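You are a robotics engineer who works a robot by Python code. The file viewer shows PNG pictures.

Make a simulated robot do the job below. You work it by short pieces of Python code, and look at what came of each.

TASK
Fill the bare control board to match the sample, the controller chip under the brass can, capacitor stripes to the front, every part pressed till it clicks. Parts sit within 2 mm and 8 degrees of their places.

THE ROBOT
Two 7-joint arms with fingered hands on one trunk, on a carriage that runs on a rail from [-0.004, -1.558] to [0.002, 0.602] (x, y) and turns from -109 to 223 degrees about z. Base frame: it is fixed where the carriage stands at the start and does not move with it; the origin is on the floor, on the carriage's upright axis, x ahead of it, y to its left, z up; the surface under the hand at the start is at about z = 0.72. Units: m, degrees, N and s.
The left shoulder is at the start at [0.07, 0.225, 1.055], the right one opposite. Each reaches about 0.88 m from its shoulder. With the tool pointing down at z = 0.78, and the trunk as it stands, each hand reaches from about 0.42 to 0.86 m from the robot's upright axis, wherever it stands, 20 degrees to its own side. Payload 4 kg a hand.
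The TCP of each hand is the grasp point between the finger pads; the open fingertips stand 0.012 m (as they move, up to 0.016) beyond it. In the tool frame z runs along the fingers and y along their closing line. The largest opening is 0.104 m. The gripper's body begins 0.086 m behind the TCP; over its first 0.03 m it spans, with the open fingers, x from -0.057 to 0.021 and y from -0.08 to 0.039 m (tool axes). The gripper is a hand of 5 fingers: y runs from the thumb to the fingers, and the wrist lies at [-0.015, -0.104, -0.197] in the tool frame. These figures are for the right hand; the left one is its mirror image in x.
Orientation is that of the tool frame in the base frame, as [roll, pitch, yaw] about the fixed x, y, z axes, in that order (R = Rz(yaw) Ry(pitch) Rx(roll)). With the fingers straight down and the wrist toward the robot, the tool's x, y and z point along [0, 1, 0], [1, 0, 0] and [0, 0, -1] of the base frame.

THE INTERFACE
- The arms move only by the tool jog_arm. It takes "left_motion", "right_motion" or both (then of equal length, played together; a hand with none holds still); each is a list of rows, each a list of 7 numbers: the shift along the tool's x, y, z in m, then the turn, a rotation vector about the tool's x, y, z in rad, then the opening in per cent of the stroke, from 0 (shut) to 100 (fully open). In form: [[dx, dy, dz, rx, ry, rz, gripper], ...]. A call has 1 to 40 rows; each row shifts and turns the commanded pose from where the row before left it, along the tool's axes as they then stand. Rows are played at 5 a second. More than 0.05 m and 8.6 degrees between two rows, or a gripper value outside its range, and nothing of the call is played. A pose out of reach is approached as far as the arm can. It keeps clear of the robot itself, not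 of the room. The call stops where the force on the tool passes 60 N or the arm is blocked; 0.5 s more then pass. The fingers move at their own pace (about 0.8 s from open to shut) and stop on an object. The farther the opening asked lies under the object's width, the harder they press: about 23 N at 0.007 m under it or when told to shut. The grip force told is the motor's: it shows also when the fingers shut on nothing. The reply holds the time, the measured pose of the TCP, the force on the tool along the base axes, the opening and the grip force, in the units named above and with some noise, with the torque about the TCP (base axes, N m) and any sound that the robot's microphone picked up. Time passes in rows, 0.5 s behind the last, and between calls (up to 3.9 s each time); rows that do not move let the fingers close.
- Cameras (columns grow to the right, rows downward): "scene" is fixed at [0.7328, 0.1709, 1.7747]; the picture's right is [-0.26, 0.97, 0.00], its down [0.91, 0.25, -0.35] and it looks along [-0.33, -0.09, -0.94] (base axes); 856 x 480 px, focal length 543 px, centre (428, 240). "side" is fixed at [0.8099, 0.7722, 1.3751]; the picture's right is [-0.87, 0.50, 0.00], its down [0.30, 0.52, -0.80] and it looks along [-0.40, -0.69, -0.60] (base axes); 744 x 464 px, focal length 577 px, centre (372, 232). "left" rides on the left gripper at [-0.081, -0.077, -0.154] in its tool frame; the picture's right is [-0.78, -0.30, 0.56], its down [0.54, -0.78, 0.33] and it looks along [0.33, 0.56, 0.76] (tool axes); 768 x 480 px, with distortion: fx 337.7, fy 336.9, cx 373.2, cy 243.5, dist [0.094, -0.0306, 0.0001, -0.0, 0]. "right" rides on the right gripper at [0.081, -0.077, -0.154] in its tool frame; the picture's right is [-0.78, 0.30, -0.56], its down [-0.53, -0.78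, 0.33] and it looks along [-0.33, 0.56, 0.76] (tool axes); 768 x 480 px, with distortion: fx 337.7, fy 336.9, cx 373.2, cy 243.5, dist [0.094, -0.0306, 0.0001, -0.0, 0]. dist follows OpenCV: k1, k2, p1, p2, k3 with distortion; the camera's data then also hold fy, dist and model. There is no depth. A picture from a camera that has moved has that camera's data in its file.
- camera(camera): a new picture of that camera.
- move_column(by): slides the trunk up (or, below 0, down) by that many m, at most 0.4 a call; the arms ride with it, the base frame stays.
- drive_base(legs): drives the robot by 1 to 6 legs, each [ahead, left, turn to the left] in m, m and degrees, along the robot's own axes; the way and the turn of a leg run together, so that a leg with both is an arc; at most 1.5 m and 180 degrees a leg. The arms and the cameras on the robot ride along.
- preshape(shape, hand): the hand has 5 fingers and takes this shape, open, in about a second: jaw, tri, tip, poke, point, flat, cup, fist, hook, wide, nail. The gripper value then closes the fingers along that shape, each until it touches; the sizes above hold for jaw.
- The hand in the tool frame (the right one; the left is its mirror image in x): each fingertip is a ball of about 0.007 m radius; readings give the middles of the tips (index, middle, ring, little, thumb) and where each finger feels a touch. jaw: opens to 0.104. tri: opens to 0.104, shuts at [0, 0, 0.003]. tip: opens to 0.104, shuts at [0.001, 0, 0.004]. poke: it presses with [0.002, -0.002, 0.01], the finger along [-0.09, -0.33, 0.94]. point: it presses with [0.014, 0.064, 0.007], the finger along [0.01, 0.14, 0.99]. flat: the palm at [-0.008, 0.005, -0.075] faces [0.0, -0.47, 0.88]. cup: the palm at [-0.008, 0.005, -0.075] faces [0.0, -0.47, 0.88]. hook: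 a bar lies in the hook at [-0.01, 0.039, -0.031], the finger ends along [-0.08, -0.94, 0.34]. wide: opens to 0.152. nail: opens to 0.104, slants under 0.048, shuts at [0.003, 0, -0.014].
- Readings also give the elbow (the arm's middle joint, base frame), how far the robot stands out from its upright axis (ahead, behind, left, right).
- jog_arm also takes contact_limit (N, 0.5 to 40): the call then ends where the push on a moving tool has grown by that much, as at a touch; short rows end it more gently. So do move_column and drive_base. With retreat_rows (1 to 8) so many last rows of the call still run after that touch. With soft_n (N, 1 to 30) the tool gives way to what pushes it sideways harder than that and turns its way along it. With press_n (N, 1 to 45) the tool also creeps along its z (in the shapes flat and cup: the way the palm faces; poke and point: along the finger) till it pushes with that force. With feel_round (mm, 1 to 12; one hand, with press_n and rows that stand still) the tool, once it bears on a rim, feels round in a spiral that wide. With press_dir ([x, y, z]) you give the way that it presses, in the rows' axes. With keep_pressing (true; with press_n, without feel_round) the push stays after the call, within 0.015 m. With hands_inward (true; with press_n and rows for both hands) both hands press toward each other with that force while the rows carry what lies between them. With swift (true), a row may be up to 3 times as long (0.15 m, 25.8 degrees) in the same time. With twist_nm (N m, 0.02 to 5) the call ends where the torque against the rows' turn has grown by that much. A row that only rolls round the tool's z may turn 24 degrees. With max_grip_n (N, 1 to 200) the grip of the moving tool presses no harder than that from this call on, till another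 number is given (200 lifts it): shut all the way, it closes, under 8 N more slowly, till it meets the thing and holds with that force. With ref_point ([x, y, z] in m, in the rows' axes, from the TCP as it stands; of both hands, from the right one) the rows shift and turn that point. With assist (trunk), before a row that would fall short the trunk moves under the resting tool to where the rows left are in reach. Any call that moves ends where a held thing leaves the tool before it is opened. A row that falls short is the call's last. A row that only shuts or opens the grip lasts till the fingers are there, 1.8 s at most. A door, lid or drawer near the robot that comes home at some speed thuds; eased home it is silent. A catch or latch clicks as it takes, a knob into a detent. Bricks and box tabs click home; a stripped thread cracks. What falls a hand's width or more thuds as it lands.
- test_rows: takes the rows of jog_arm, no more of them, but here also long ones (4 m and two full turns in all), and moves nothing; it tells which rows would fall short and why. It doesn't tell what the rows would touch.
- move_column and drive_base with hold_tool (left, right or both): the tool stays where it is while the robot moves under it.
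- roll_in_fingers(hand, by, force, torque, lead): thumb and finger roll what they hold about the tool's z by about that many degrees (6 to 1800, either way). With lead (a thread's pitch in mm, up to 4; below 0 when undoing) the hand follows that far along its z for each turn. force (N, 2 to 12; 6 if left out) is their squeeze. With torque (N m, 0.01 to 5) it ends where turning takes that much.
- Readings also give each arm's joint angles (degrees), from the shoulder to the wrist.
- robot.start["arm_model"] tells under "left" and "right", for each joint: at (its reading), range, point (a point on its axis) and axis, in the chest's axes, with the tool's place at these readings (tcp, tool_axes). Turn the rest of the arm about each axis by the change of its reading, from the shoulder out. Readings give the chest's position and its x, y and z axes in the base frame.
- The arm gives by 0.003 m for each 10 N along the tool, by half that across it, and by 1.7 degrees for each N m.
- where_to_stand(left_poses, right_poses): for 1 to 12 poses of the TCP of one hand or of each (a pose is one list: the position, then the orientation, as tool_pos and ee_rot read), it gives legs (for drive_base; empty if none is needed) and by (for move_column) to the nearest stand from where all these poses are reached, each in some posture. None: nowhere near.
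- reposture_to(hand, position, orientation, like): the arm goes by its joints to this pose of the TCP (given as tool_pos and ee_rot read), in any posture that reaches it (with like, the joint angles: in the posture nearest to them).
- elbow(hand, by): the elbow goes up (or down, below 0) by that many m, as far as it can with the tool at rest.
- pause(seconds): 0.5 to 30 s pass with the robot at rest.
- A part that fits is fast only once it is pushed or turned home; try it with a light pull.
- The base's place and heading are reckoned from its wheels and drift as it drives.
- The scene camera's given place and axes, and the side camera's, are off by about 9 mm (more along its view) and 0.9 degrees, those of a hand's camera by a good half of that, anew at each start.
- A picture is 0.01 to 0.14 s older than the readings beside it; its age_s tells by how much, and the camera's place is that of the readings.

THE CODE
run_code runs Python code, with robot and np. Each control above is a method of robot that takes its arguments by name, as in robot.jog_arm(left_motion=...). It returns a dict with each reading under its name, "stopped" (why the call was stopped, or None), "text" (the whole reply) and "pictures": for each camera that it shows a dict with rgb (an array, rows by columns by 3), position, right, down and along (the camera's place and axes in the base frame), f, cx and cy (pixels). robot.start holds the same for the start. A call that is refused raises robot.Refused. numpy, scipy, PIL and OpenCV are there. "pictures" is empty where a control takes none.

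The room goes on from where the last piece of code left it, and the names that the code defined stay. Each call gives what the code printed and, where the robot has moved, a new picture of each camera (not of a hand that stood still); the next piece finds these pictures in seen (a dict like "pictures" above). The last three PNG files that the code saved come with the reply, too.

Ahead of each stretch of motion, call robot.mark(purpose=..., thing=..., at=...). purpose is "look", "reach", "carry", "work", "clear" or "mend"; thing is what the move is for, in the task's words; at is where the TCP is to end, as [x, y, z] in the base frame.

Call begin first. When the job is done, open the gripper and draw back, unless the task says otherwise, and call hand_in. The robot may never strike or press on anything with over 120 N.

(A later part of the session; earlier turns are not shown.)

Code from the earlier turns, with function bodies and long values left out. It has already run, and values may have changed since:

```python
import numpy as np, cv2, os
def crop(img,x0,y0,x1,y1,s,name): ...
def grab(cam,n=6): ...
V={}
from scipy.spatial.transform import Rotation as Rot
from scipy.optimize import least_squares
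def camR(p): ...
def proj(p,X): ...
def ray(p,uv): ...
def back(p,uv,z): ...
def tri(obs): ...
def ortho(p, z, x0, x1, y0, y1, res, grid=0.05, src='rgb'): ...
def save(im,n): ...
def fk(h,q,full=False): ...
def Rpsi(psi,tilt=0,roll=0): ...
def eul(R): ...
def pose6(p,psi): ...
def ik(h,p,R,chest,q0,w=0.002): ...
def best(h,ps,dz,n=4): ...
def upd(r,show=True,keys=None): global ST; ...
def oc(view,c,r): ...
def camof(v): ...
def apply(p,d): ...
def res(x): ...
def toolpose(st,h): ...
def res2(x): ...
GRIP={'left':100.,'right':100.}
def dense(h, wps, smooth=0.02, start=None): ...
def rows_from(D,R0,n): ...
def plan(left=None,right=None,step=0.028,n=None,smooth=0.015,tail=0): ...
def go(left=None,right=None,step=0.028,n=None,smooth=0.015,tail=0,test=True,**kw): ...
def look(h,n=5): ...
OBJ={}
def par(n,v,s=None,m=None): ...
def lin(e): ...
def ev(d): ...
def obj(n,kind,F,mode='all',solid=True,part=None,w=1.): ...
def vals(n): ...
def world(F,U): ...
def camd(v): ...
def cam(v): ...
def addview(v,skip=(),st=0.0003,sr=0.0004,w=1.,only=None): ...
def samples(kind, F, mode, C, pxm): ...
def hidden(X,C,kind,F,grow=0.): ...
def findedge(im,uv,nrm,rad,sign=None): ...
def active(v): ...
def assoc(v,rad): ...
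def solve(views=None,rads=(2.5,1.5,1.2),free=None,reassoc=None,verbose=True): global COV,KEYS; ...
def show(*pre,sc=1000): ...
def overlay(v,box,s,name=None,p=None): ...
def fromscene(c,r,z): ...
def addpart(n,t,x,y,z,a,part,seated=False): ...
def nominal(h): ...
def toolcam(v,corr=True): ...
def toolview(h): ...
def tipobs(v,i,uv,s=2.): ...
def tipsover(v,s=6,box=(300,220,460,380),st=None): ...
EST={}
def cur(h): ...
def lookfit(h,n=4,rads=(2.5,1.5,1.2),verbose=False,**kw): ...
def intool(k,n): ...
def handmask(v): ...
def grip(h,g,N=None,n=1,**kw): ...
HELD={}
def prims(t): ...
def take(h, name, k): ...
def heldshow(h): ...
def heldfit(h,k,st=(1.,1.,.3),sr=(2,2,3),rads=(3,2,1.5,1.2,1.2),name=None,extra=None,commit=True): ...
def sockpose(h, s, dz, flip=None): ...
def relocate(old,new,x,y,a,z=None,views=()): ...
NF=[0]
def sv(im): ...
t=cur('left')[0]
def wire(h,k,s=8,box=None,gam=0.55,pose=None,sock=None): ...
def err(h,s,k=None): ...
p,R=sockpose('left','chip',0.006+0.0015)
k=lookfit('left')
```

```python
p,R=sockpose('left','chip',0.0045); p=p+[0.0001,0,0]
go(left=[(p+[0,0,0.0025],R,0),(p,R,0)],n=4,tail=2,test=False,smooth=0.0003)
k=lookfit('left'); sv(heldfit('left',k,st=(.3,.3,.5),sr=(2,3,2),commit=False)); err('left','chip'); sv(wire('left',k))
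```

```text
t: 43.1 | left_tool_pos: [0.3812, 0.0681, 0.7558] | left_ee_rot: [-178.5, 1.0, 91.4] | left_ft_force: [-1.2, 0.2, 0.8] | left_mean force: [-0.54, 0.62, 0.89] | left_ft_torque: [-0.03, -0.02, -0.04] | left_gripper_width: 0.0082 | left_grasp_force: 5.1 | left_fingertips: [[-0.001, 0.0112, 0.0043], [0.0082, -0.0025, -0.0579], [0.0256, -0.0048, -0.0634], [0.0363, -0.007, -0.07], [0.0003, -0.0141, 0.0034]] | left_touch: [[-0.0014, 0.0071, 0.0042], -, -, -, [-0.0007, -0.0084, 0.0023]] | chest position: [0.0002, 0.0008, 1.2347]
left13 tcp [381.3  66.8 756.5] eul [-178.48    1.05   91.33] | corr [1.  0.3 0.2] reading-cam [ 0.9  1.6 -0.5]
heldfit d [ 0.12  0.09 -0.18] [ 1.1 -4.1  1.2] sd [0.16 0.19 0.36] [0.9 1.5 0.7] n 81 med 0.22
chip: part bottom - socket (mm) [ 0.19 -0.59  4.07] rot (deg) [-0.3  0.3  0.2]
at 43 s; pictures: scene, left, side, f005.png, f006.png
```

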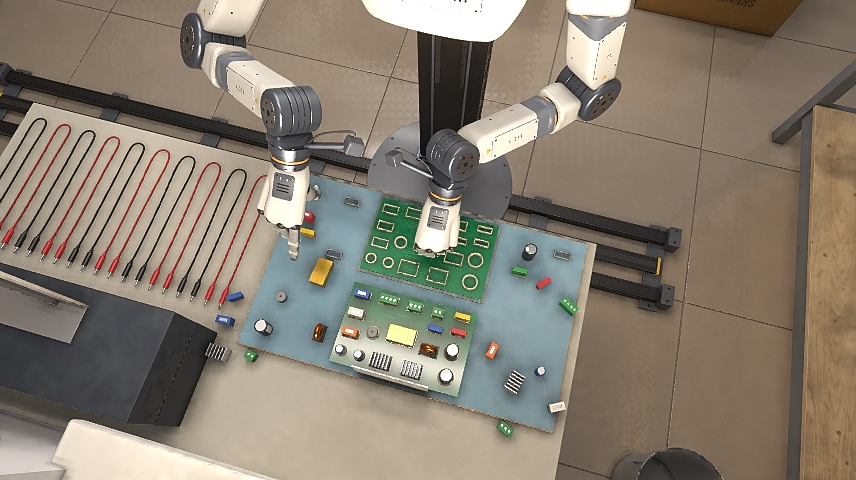

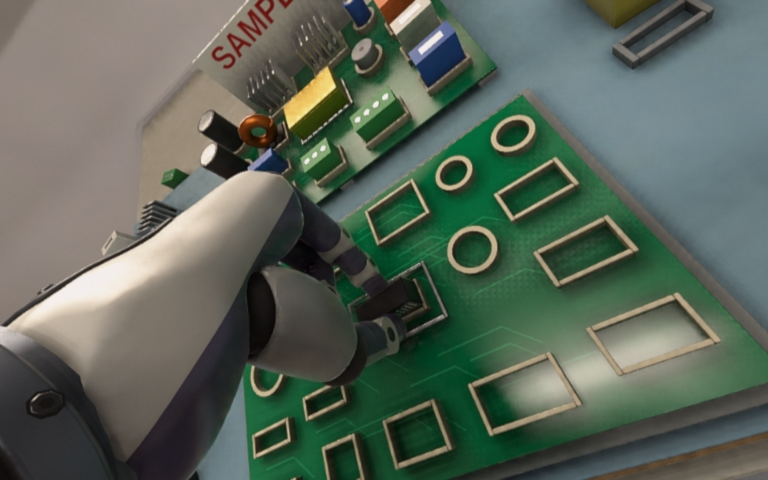

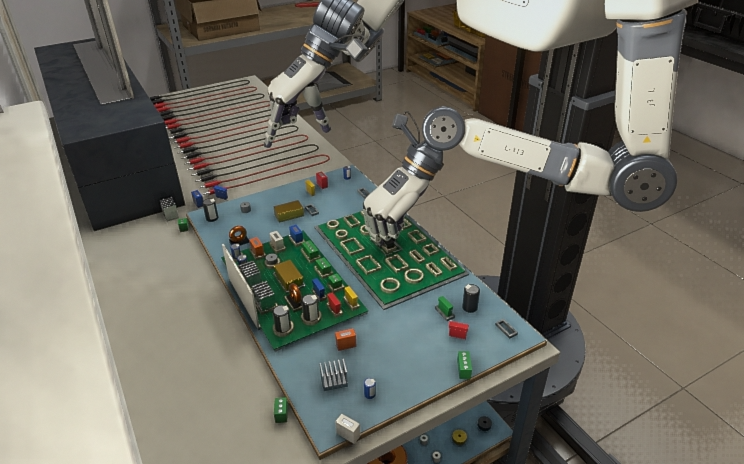

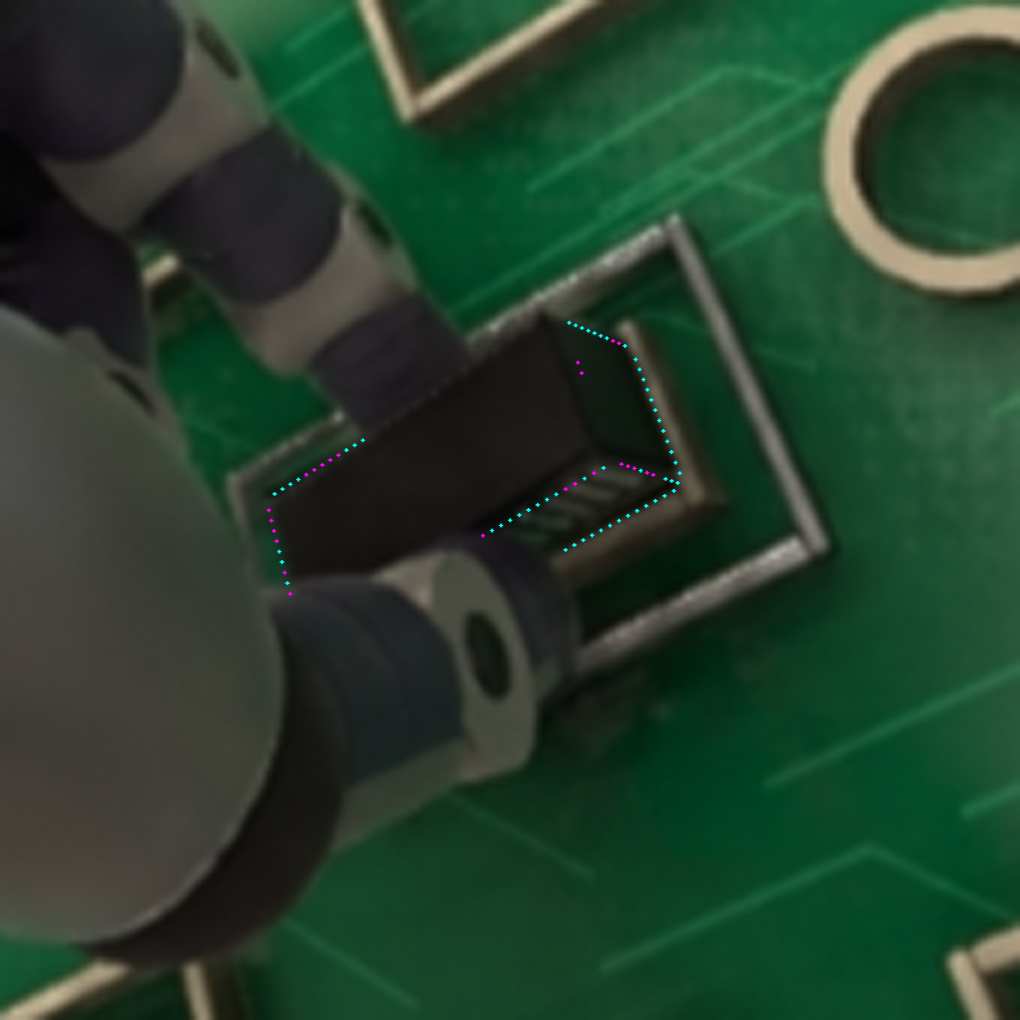

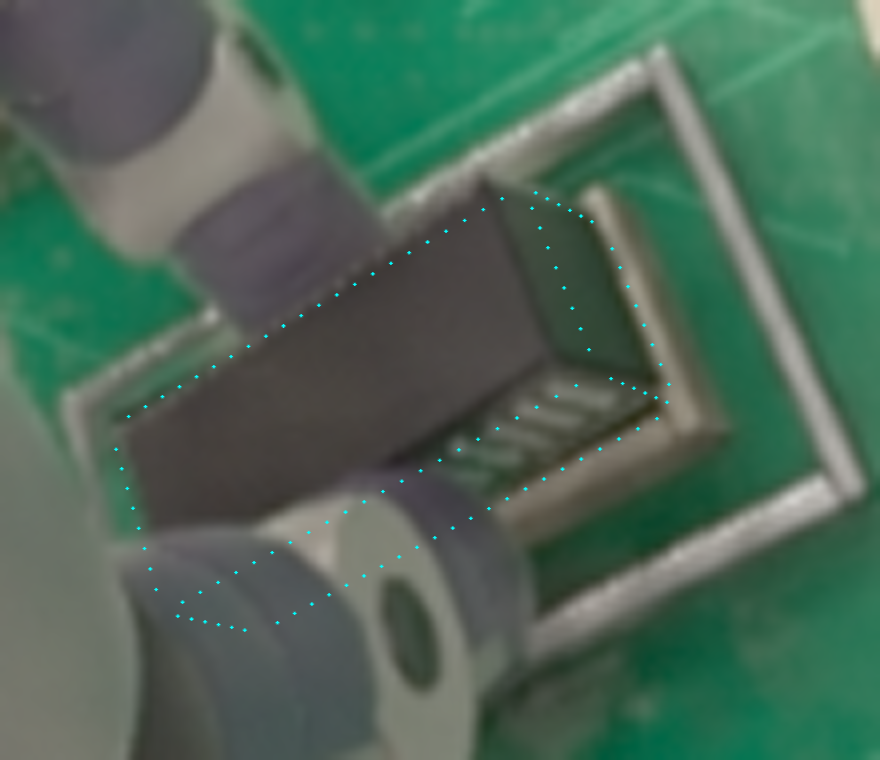

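```python
def pivot(h,deg,axis=(0,1,0)):
    H=HELD[h]; dR=Rot.from_rotvec(np.radians(deg)*np.array(axis,float)).as_matrix(); piv=np.array([0,0,0.0035]); H['p']=piv+dR@(H['p']-piv); H['R']=dR@H['R']
import copy
H0=copy.deepcopy(HELD['left']); pivot('left',10); heldshow('left')
a=wire('left',k); HELD['left']=copy.deepcopy(H0); pivot('left',-10); b=wire('left',k); sv(np.hstack([a,b]))
```

```text
held chip2 bottom [ 0.24 -0.35 10.92] rot [-1.1 10.8  1.4]
at 43 s; pictures: f007.png
```

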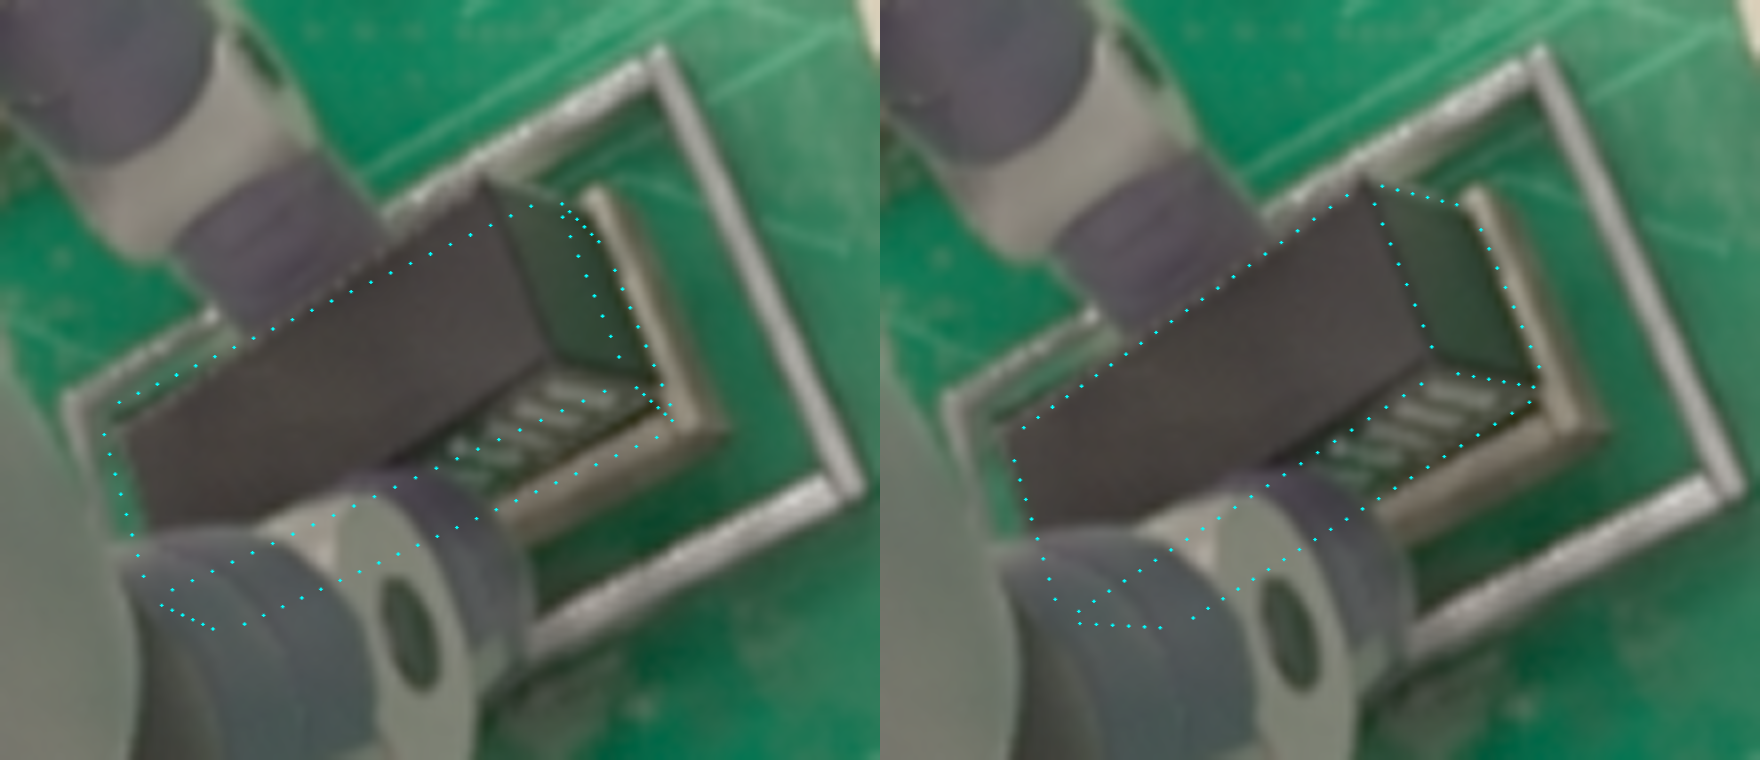

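```python
sv(heldfit('left',k,st=(.5,.3,.3),sr=(2,3,2),rads=(1.5,1.2,1.2))); err('left','chip')
def corners(h,s,k=None):
    t,R=toolcam(k or EST[h]); H=HELD[h]; F=vals('B_'+s); G=prims(H['typ'])[0][1]
    for u in [(1,1),(1,-1),(-1,1),(-1,-1)]:
        X=t+R@(H['p']+H['R']@np.array([u[0]*G[4]/2,u[1]*G[5]/2,0])); print('  corner',np.round((X-F[:3])*1000,2))
    print('  socket half sizes x,y',np.round(vals('ki_'+s)[[5,4]]*500,2))
corners('left','chip')
```

```text
heldfit d [ 0.09 -0.03 -0.06] [0.9 2.2 1.7] sd [0.15 0.18 0.27] [0.9 1.1 0.6] n 83 med 0.23
held chip2 bottom [-1.94 -0.57 10.57] rot [-0.2 -7.1  2.8]
chip: part bottom - socket (mm) [ 0.01 -1.48  4.37] rot (deg) [-8.2  1.2 -1.3]
  corner [-6.62 16.55  1.94]
  corner [ 7.48 16.18  1.68]
  corner [ -7.46 -19.14   7.07]
  corner [  6.64 -19.51   6.8 ]
  socket half sizes x,y [ 7.46 18.47]
at 43 s; pictures: f008.png
```

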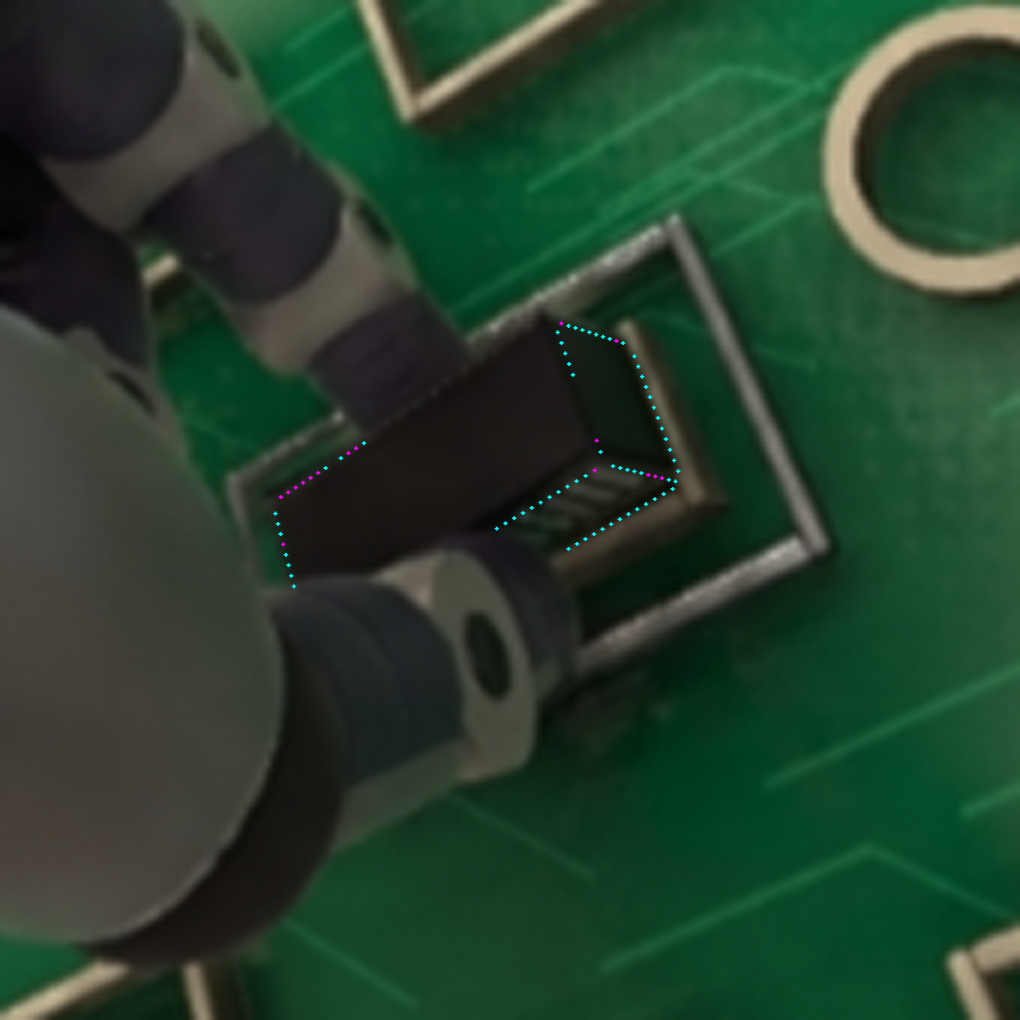

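```python
t,R0=cur('left'); p,R=sockpose('left','chip',0.0038); print(np.round((p-t)*1000,2),eul(R))
robot.mark(purpose='work',thing='controller chip',at=[float(x) for x in p])
r1=rows_from(*dense('left',[(t+[0,0.0013,0],R0,0)])[:2],2); r2=rows_from(*dense('left',[(p+[0,0.0002,0],R,0)],start=(t+[0,0.0013,0],R0))[:2],4)
r=robot.jog_arm(left_motion=r1+r2+[[0]*7]*2); upd(r,keys='left')
k=lookfit('left'); sv(heldfit('left',k,st=(.3,.3,.3),sr=(2,4,2),commit=False)); err('left','chip'); sv(wire('left',k))
```

```text
[-0.26 -0.02 -0.36] [-179.96635886   -7.06159357   92.69943632]
t: 45.0 | left_tool_pos: [0.3812, 0.0676, 0.7562] | left_ee_rot: [179.7, -7.5, 92.6] | left_ft_force: [-1.6, 2.5, 2.7] | left_mean force: [-1.09, 2.32, 2.44] | left_ft_torque: [-0.02, 0.01, 0.0] | left_gripper_width: 0.0081 | left_grasp_force: 4.9 | left_fingertips: [[-0.001, 0.0112, 0.0043], [0.0082, -0.0025, -0.0579], [0.0256, -0.0048, -0.0634], [0.0368, -0.0057, -0.0683], [0.0015, -0.0142, 0.0031]] | left_touch: [[-0.0001, 0.0058, 0.0045], -, -, -, [0.0002, -0.0095, 0.0037]] | chest position: [-0.0, 0.001, 1.235]
left14 tcp [381.1  66.7 756.8] eul [179.74  -7.37  92.62] | corr [ 0.7 -0.3  0.2] reading-cam [ 0.8  0.6 -0.4]
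heldfit d [ 0.42  0.02 -0.21] [ 0.3 -2.6  1. ] sd [0.14 0.15 0.25] [0.8 0.9 0.5] n 88 med 0.17
chip: part bottom - socket (mm) [ 0.22 -0.09  4.33] rot (deg) [ 0.3 -0.3 -0.1]
at 45 s; pictures: scene, left, side, f009.png, f010.png
```

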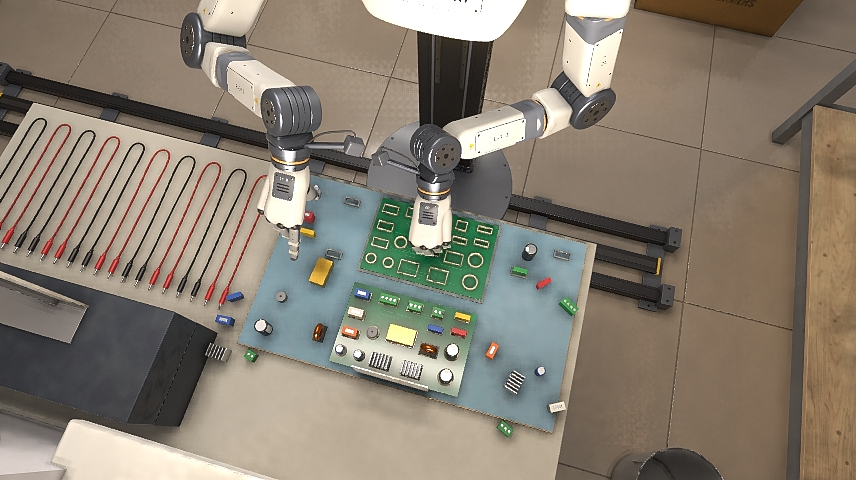

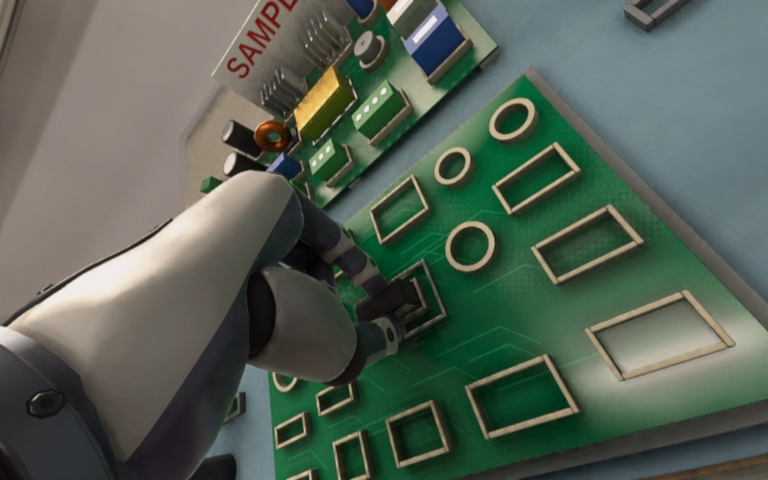

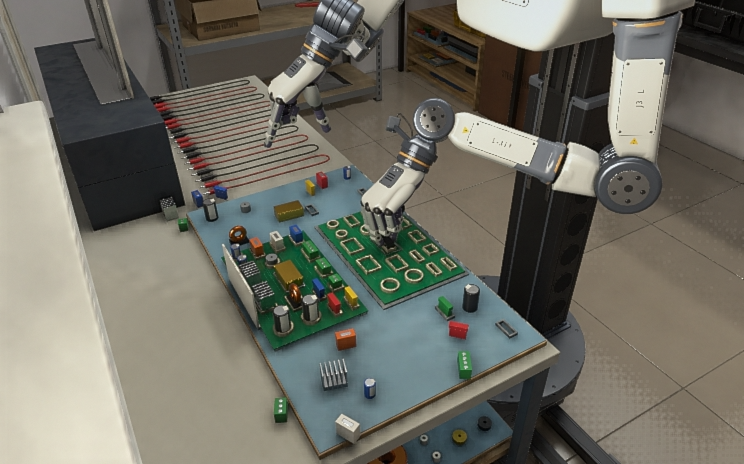

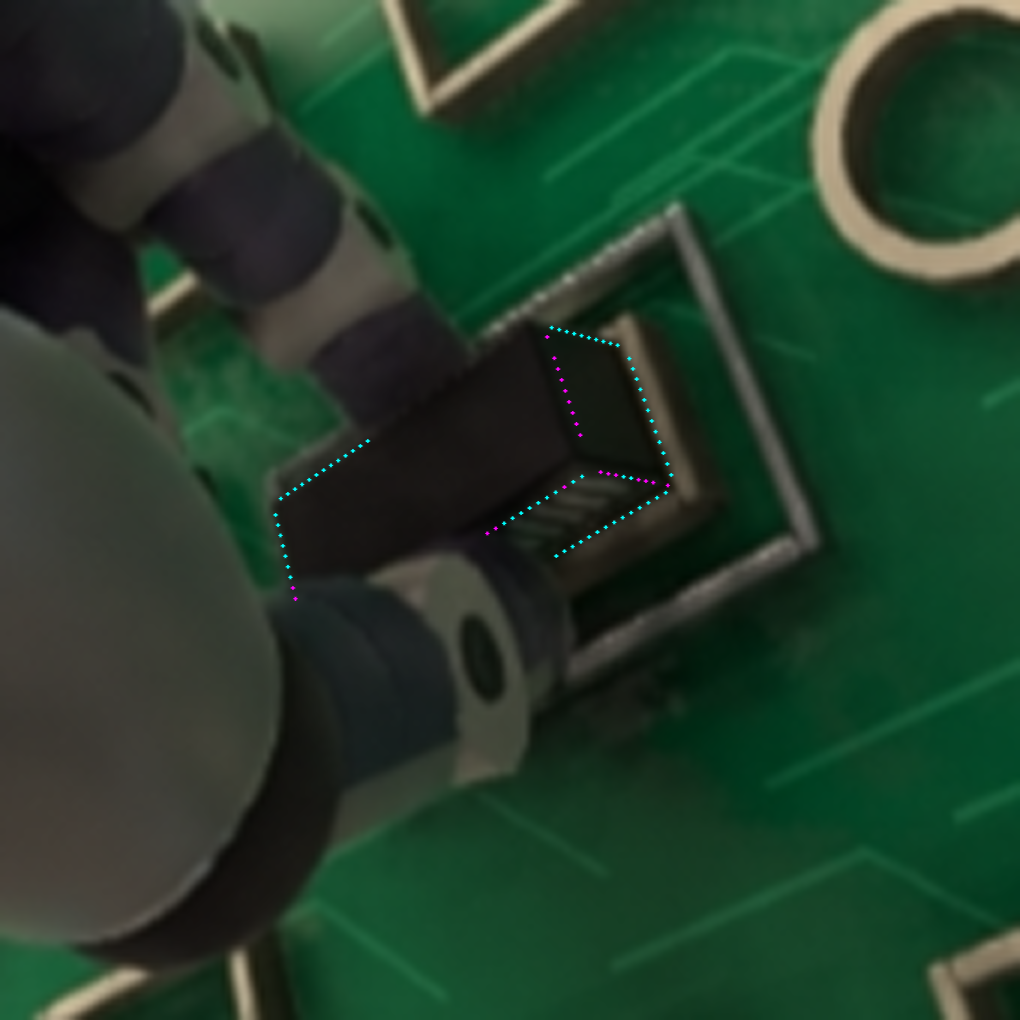

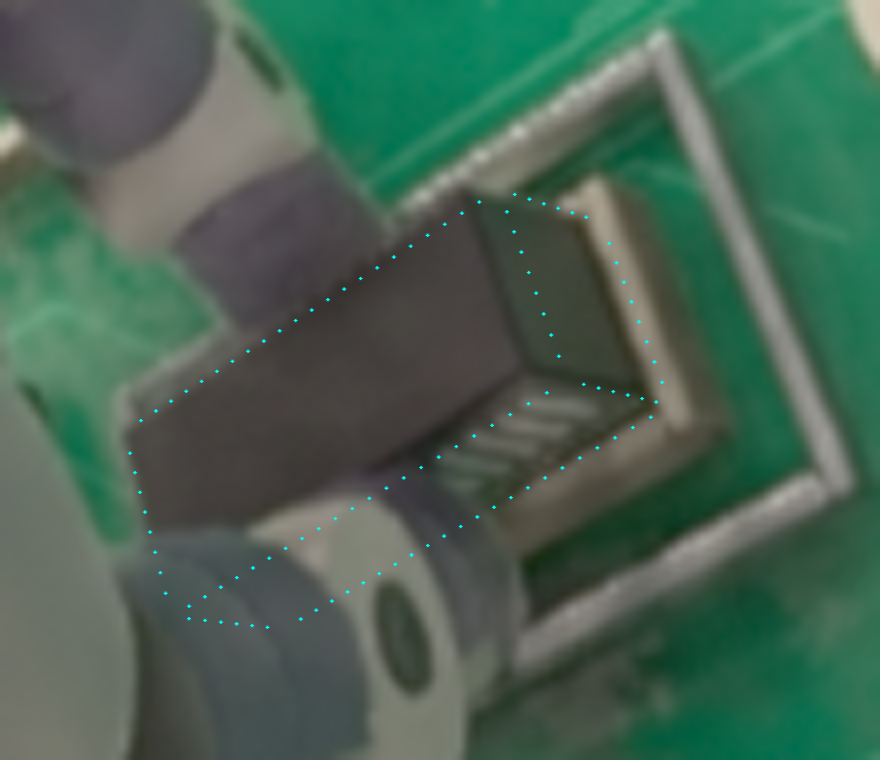

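```python
H1=copy.deepcopy(HELD['left']); pivot('left',-7); HELD['left']['p']+=[0.0008,0,0]
heldfit('left',k,st=(.7,.3,.6),sr=(2,3,2),rads=(1.5,1.2,1.2)); err('left','chip'); corners('left','chip')
def sockwire(o,k,s,box,sc,z=1):
    p=cam(k); F=vals('ki_'+s); U,T=samples(OBJ['ki_'+s]['kind'],F,'top',p['position'],0.0006); U[:,2]=z
    for u in proj(p,world(F,U)): cv2.circle(o,tuple(np.round(((u-box[:2]+.5)*sc-.5)*16).astype(int)),18,(255,60,60),-1,cv2.LINE_AA,4)
    return o
bx=(345,262,445,345); sv(sockwire(wire('left',k,14,bx),k,'chip',np.array(bx),14))
```

```text
heldfit d [-0.3  -0.02 -0.2 ] [0.1 3.7 1.3] sd [0.2  0.2  0.42] [0.9 0.8 0.5] n 88 med 0.22
held chip2 bottom [-1.84 -0.63 10.19] rot [ -0.1 -10.4   4.1]
chip: part bottom - socket (mm) [ 0.15 -0.04  4.72] rot (deg) [-3.  -0.1 -1.3]
  corner [-6.43 18.14  3.74]
  corner [ 7.67 17.77  3.79]
  corner [ -7.37 -17.86   5.65]
  corner [  6.73 -18.22   5.69]
  socket half sizes x,y [ 7.48 18.45]
at 45 s; pictures: f011.png
```

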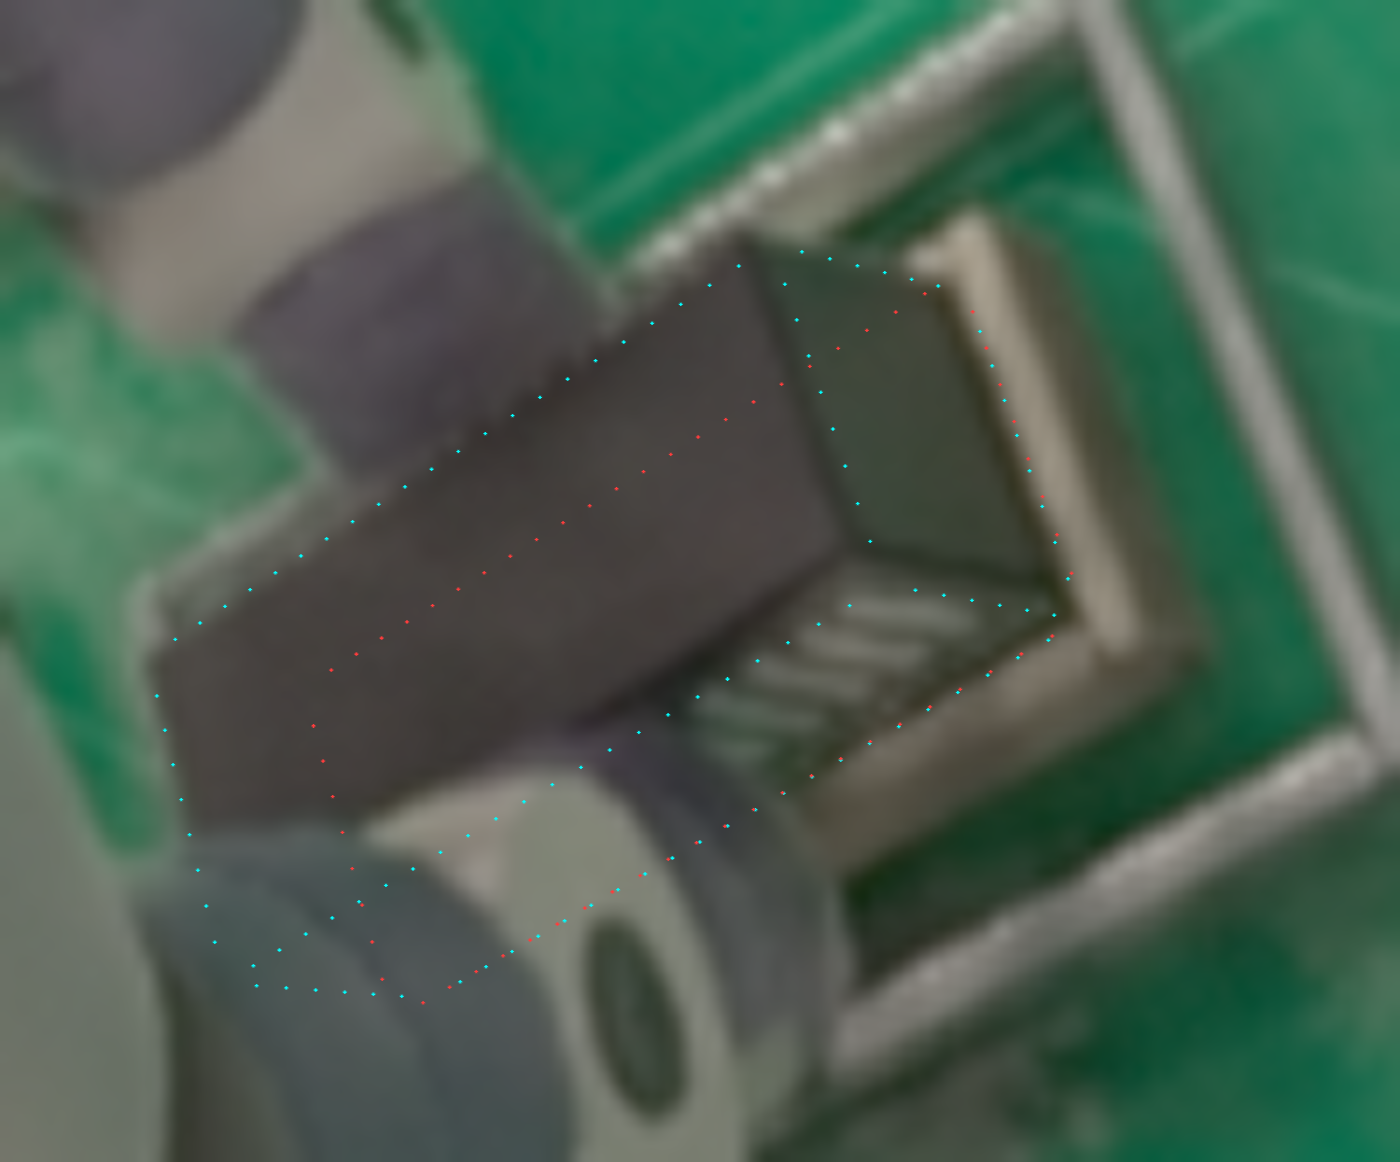

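```python
def ptfit(h,pts,st=(1,.4,.7),sr=(2,8,3),s=0.4):
    H=HELD[h]; p=toolview(h); piv=np.array([0,0,0.0035]); p0,R0=H['p'],H['R']; sg=np.r_[np.array(st)/1000,np.radians(sr)]
    X=np.array([a for a,b in pts]); Q=np.array([b for a,b in pts])
    def pose(x): dR=Rot.from_rotvec(x[3:]).as_matrix(); return piv+dR@(p0-piv)+x[:3],dR@R0
    def f(x): a,b=pose(x); return np.r_[((proj(p,X@b.T+a)-Q)/s).ravel(),x/sg]
    o=least_squares(f,np.zeros(6),x_scale=sg); H['p'],H['R']=pose(o.x); print('res',np.round(o.fun[:-6]*s,1),np.round(o.x[:3]*1000,2)); heldshow(h)
Z=lambda u,v:(345+u/14-.5,262+v/14-.5)
print(HELD['left']['R'].round(2))
HELD['left']=copy.deepcopy(H1)
ptfit('left',[((-.018,-.007,.012),Z(745,226)),((-.018,.007,.012),Z(848,549)),((.018,-.007,.012),Z(147,650)),((-.018,.007,0),Z(1074,608))])
err('left','chip'); corners('left','chip'); sv(sockwire(wire('left',k,14,bx),k,'chip',np.array(bx),14))
```

```text
[[ 0.98  0.07  0.18]
 [ 0.07 -1.    0.01]
 [ 0.18  0.01 -0.98]]
res [ 0.3 -0.1  0.3  0.5  0.2  0.2 -0.7 -0.4] [ 0.41  0.31 -0.93]
held chip2 bottom [-2.11 -0.66  9.41] rot [  2.8 -12.1   3.5]
chip: part bottom - socket (mm) [ 0.14 -0.41  5.46] rot (deg) [-4.7  2.6 -0.6]
  corner [-6.7  17.66  4.28]
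  corner [ 7.39 17.45  3.65]
  corner [ -7.11 -18.27   7.28]
  corner [  6.98 -18.49   6.64]
  socket half sizes x,y [ 7.48 18.45]
at 45 s; pictures: f012.png
```

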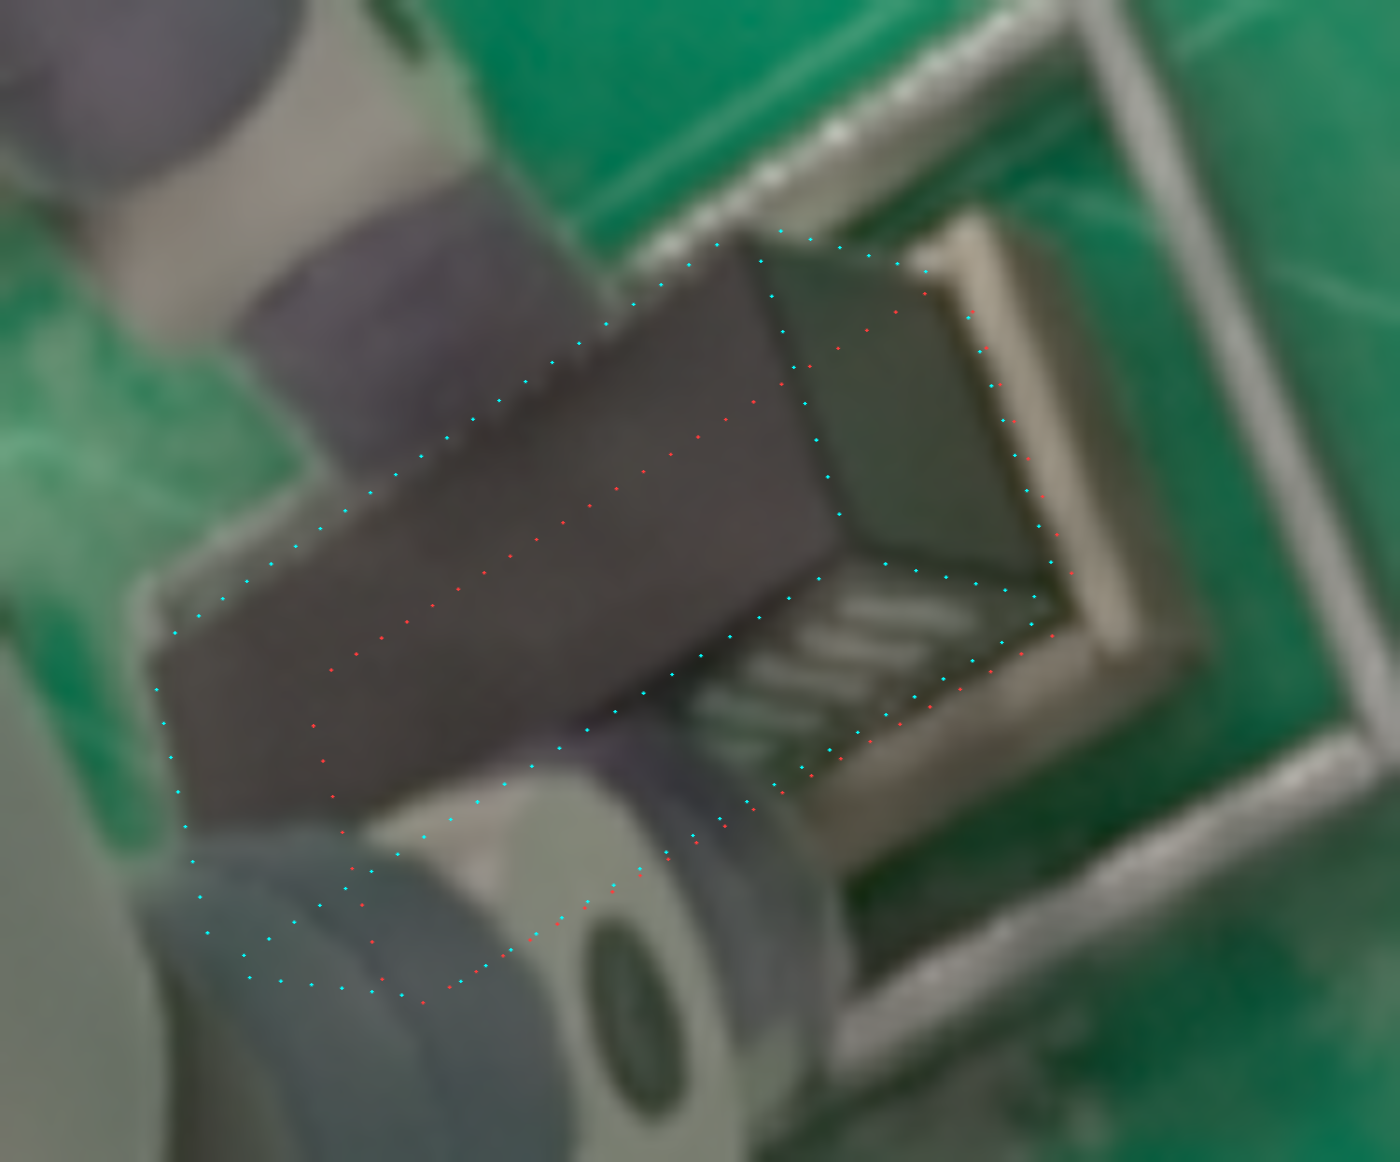

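```python
def nudge(h,d,n=2,tail=1,g=None,**kw):
    t,R=cur(h); v=R.T@np.array(d,float)/n; g=GRIP[h] if g is None else g
    r=robot.jog_arm(**{h+'_motion':[[float(x) for x in v]+[0,0,0,g]]*n+[[0]*6+[g]]*tail},**kw); GRIP[h]=g; upd(r,keys=h)
    if r['stopped']: print('STOPPED',r['stopped'])
    return r
nudge('left',[0,0.0013,0],tail=2)
k=lookfit('left'); a=sockwire(wire('left',k,9,bx),k,'chip',np.array(bx),9)
sv(a)
```

```text
t: 45.9 | left_tool_pos: [0.3811, 0.0681, 0.7562] | left_ee_rot: [179.8, -7.4, 92.6] | left_ft_force: [-1.0, 1.5, 2.3] | left_mean force: [-0.15, 1.21, 2.43] | left_ft_torque: [-0.05, -0.02, -0.05] | left_gripper_width: 0.0083 | left_grasp_force: 4.8 | left_fingertips: [[-0.001, 0.0112, 0.0043], [0.0082, -0.0025, -0.0579], [0.0256, -0.0048, -0.0634], [0.0368, -0.0057, -0.0683], [-0.0004, -0.0126, 0.003]] | left_touch: [[-0.0011, 0.0062, 0.0056], -, -, -, [-0.0011, -0.0086, 0.0054]] | chest position: [0.0001, 0.0008, 1.235]
left15 tcp [380.9  67.1 756.8] eul [179.77  -7.33  92.58] | corr [0.5 0.2 0.5] reading-cam [ 0.7  1.2 -0. ]
at 46 s; pictures: scene, side, f013.png
```

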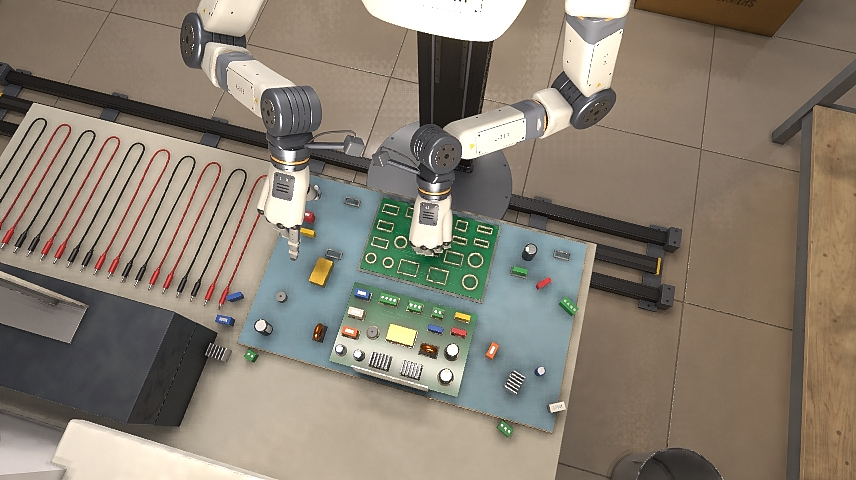

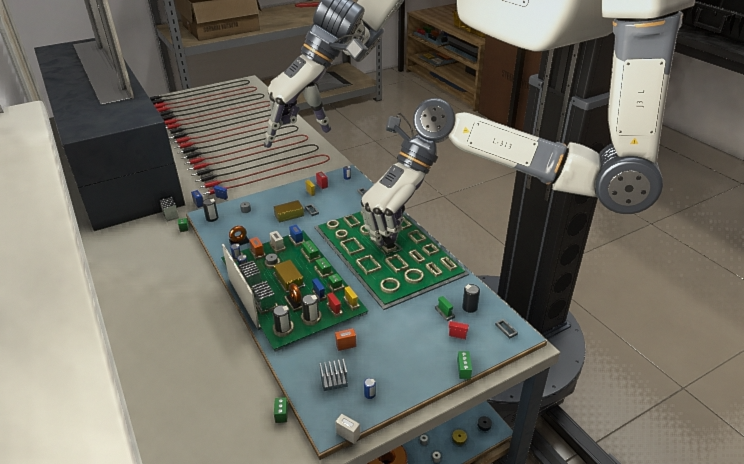

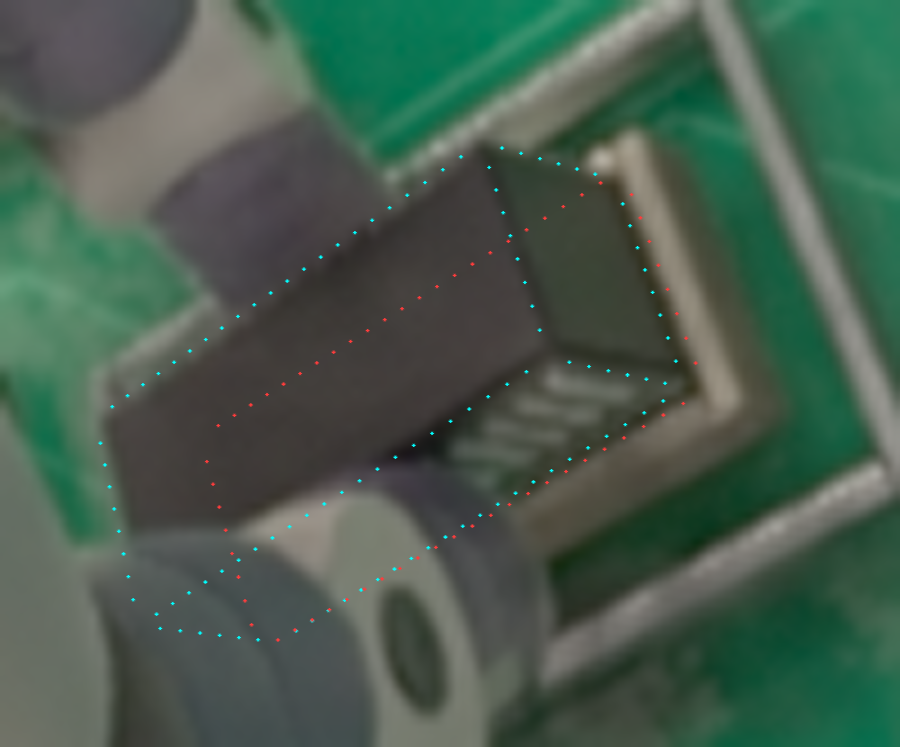

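```python
r=robot.jog_arm(left_motion=[[0,0,0,0,0,0,g] for g in (10,14,18,22)]); GRIP['left']=22; upd(r,keys='left')
k=lookfit('left')
def seatwire(k,s,dz=0,sc=9,gam=.55,half=50):
    p=cam(k); F=vals('B_'+s); c=proj(p,F[:3]+[0,0,F[6]/2]).astype(int); x0,y0=max(0,c[0]-half),max(0,c[1]-half)
    o=cv2.resize((255*(V[k]['f32'][y0:y0+2*half,x0:x0+2*half]/255)**gam).astype(np.float32),None,fx=sc,fy=sc,interpolation=cv2.INTER_CUBIC); o=np.clip(o,0,255).astype(np.uint8)
    for n in ['B_'+s,'B_'+s+'.top']:
        if n in OBJ:
            F=vals(n); F[2]+=dz; U,T=samples(OBJ[n]['kind'],F,'nobot',p['position'],0.0006)
            for u in proj(p,world(F,U)): cv2.circle(o,tuple(np.round(((u-[x0,y0]+.5)*sc-.5)*16).astype(int)),18,(0,255,255),-1,cv2.LINE_AA,4)
    return o
sv(np.hstack([seatwire(k,'chip'),seatwire(k,'chip',0.003)]))
```

```text
t: 47.6 | left_tool_pos: [0.3809, 0.068, 0.7554] | left_ee_rot: [179.8, -7.4, 92.6] | left_ft_force: [0.0, -0.4, -0.4] | left_mean force: [-0.6, 0.46, 1.63] | left_ft_torque: [0.03, -0.01, -0.04] | left_gripper_width: 0.0236 | left_grasp_force: 0.1 | left_fingertips: [[-0.0001, 0.0207, 0.0038], [0.0086, -0.0039, -0.051], [0.0254, -0.0063, -0.0593], [0.0375, -0.0069, -0.0648], [0.0001, -0.0186, 0.0027]] | chest position: [0.0002, 0.0007, 1.235]
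left16 tcp [380.3  67.2 756. ] eul [179.74  -7.36  92.6 ] | corr [ 0.4 -1.2  0.4] reading-cam [ 1.  -0.4 -0.2]
at 48 s; pictures: scene, left, side, f014.png
```

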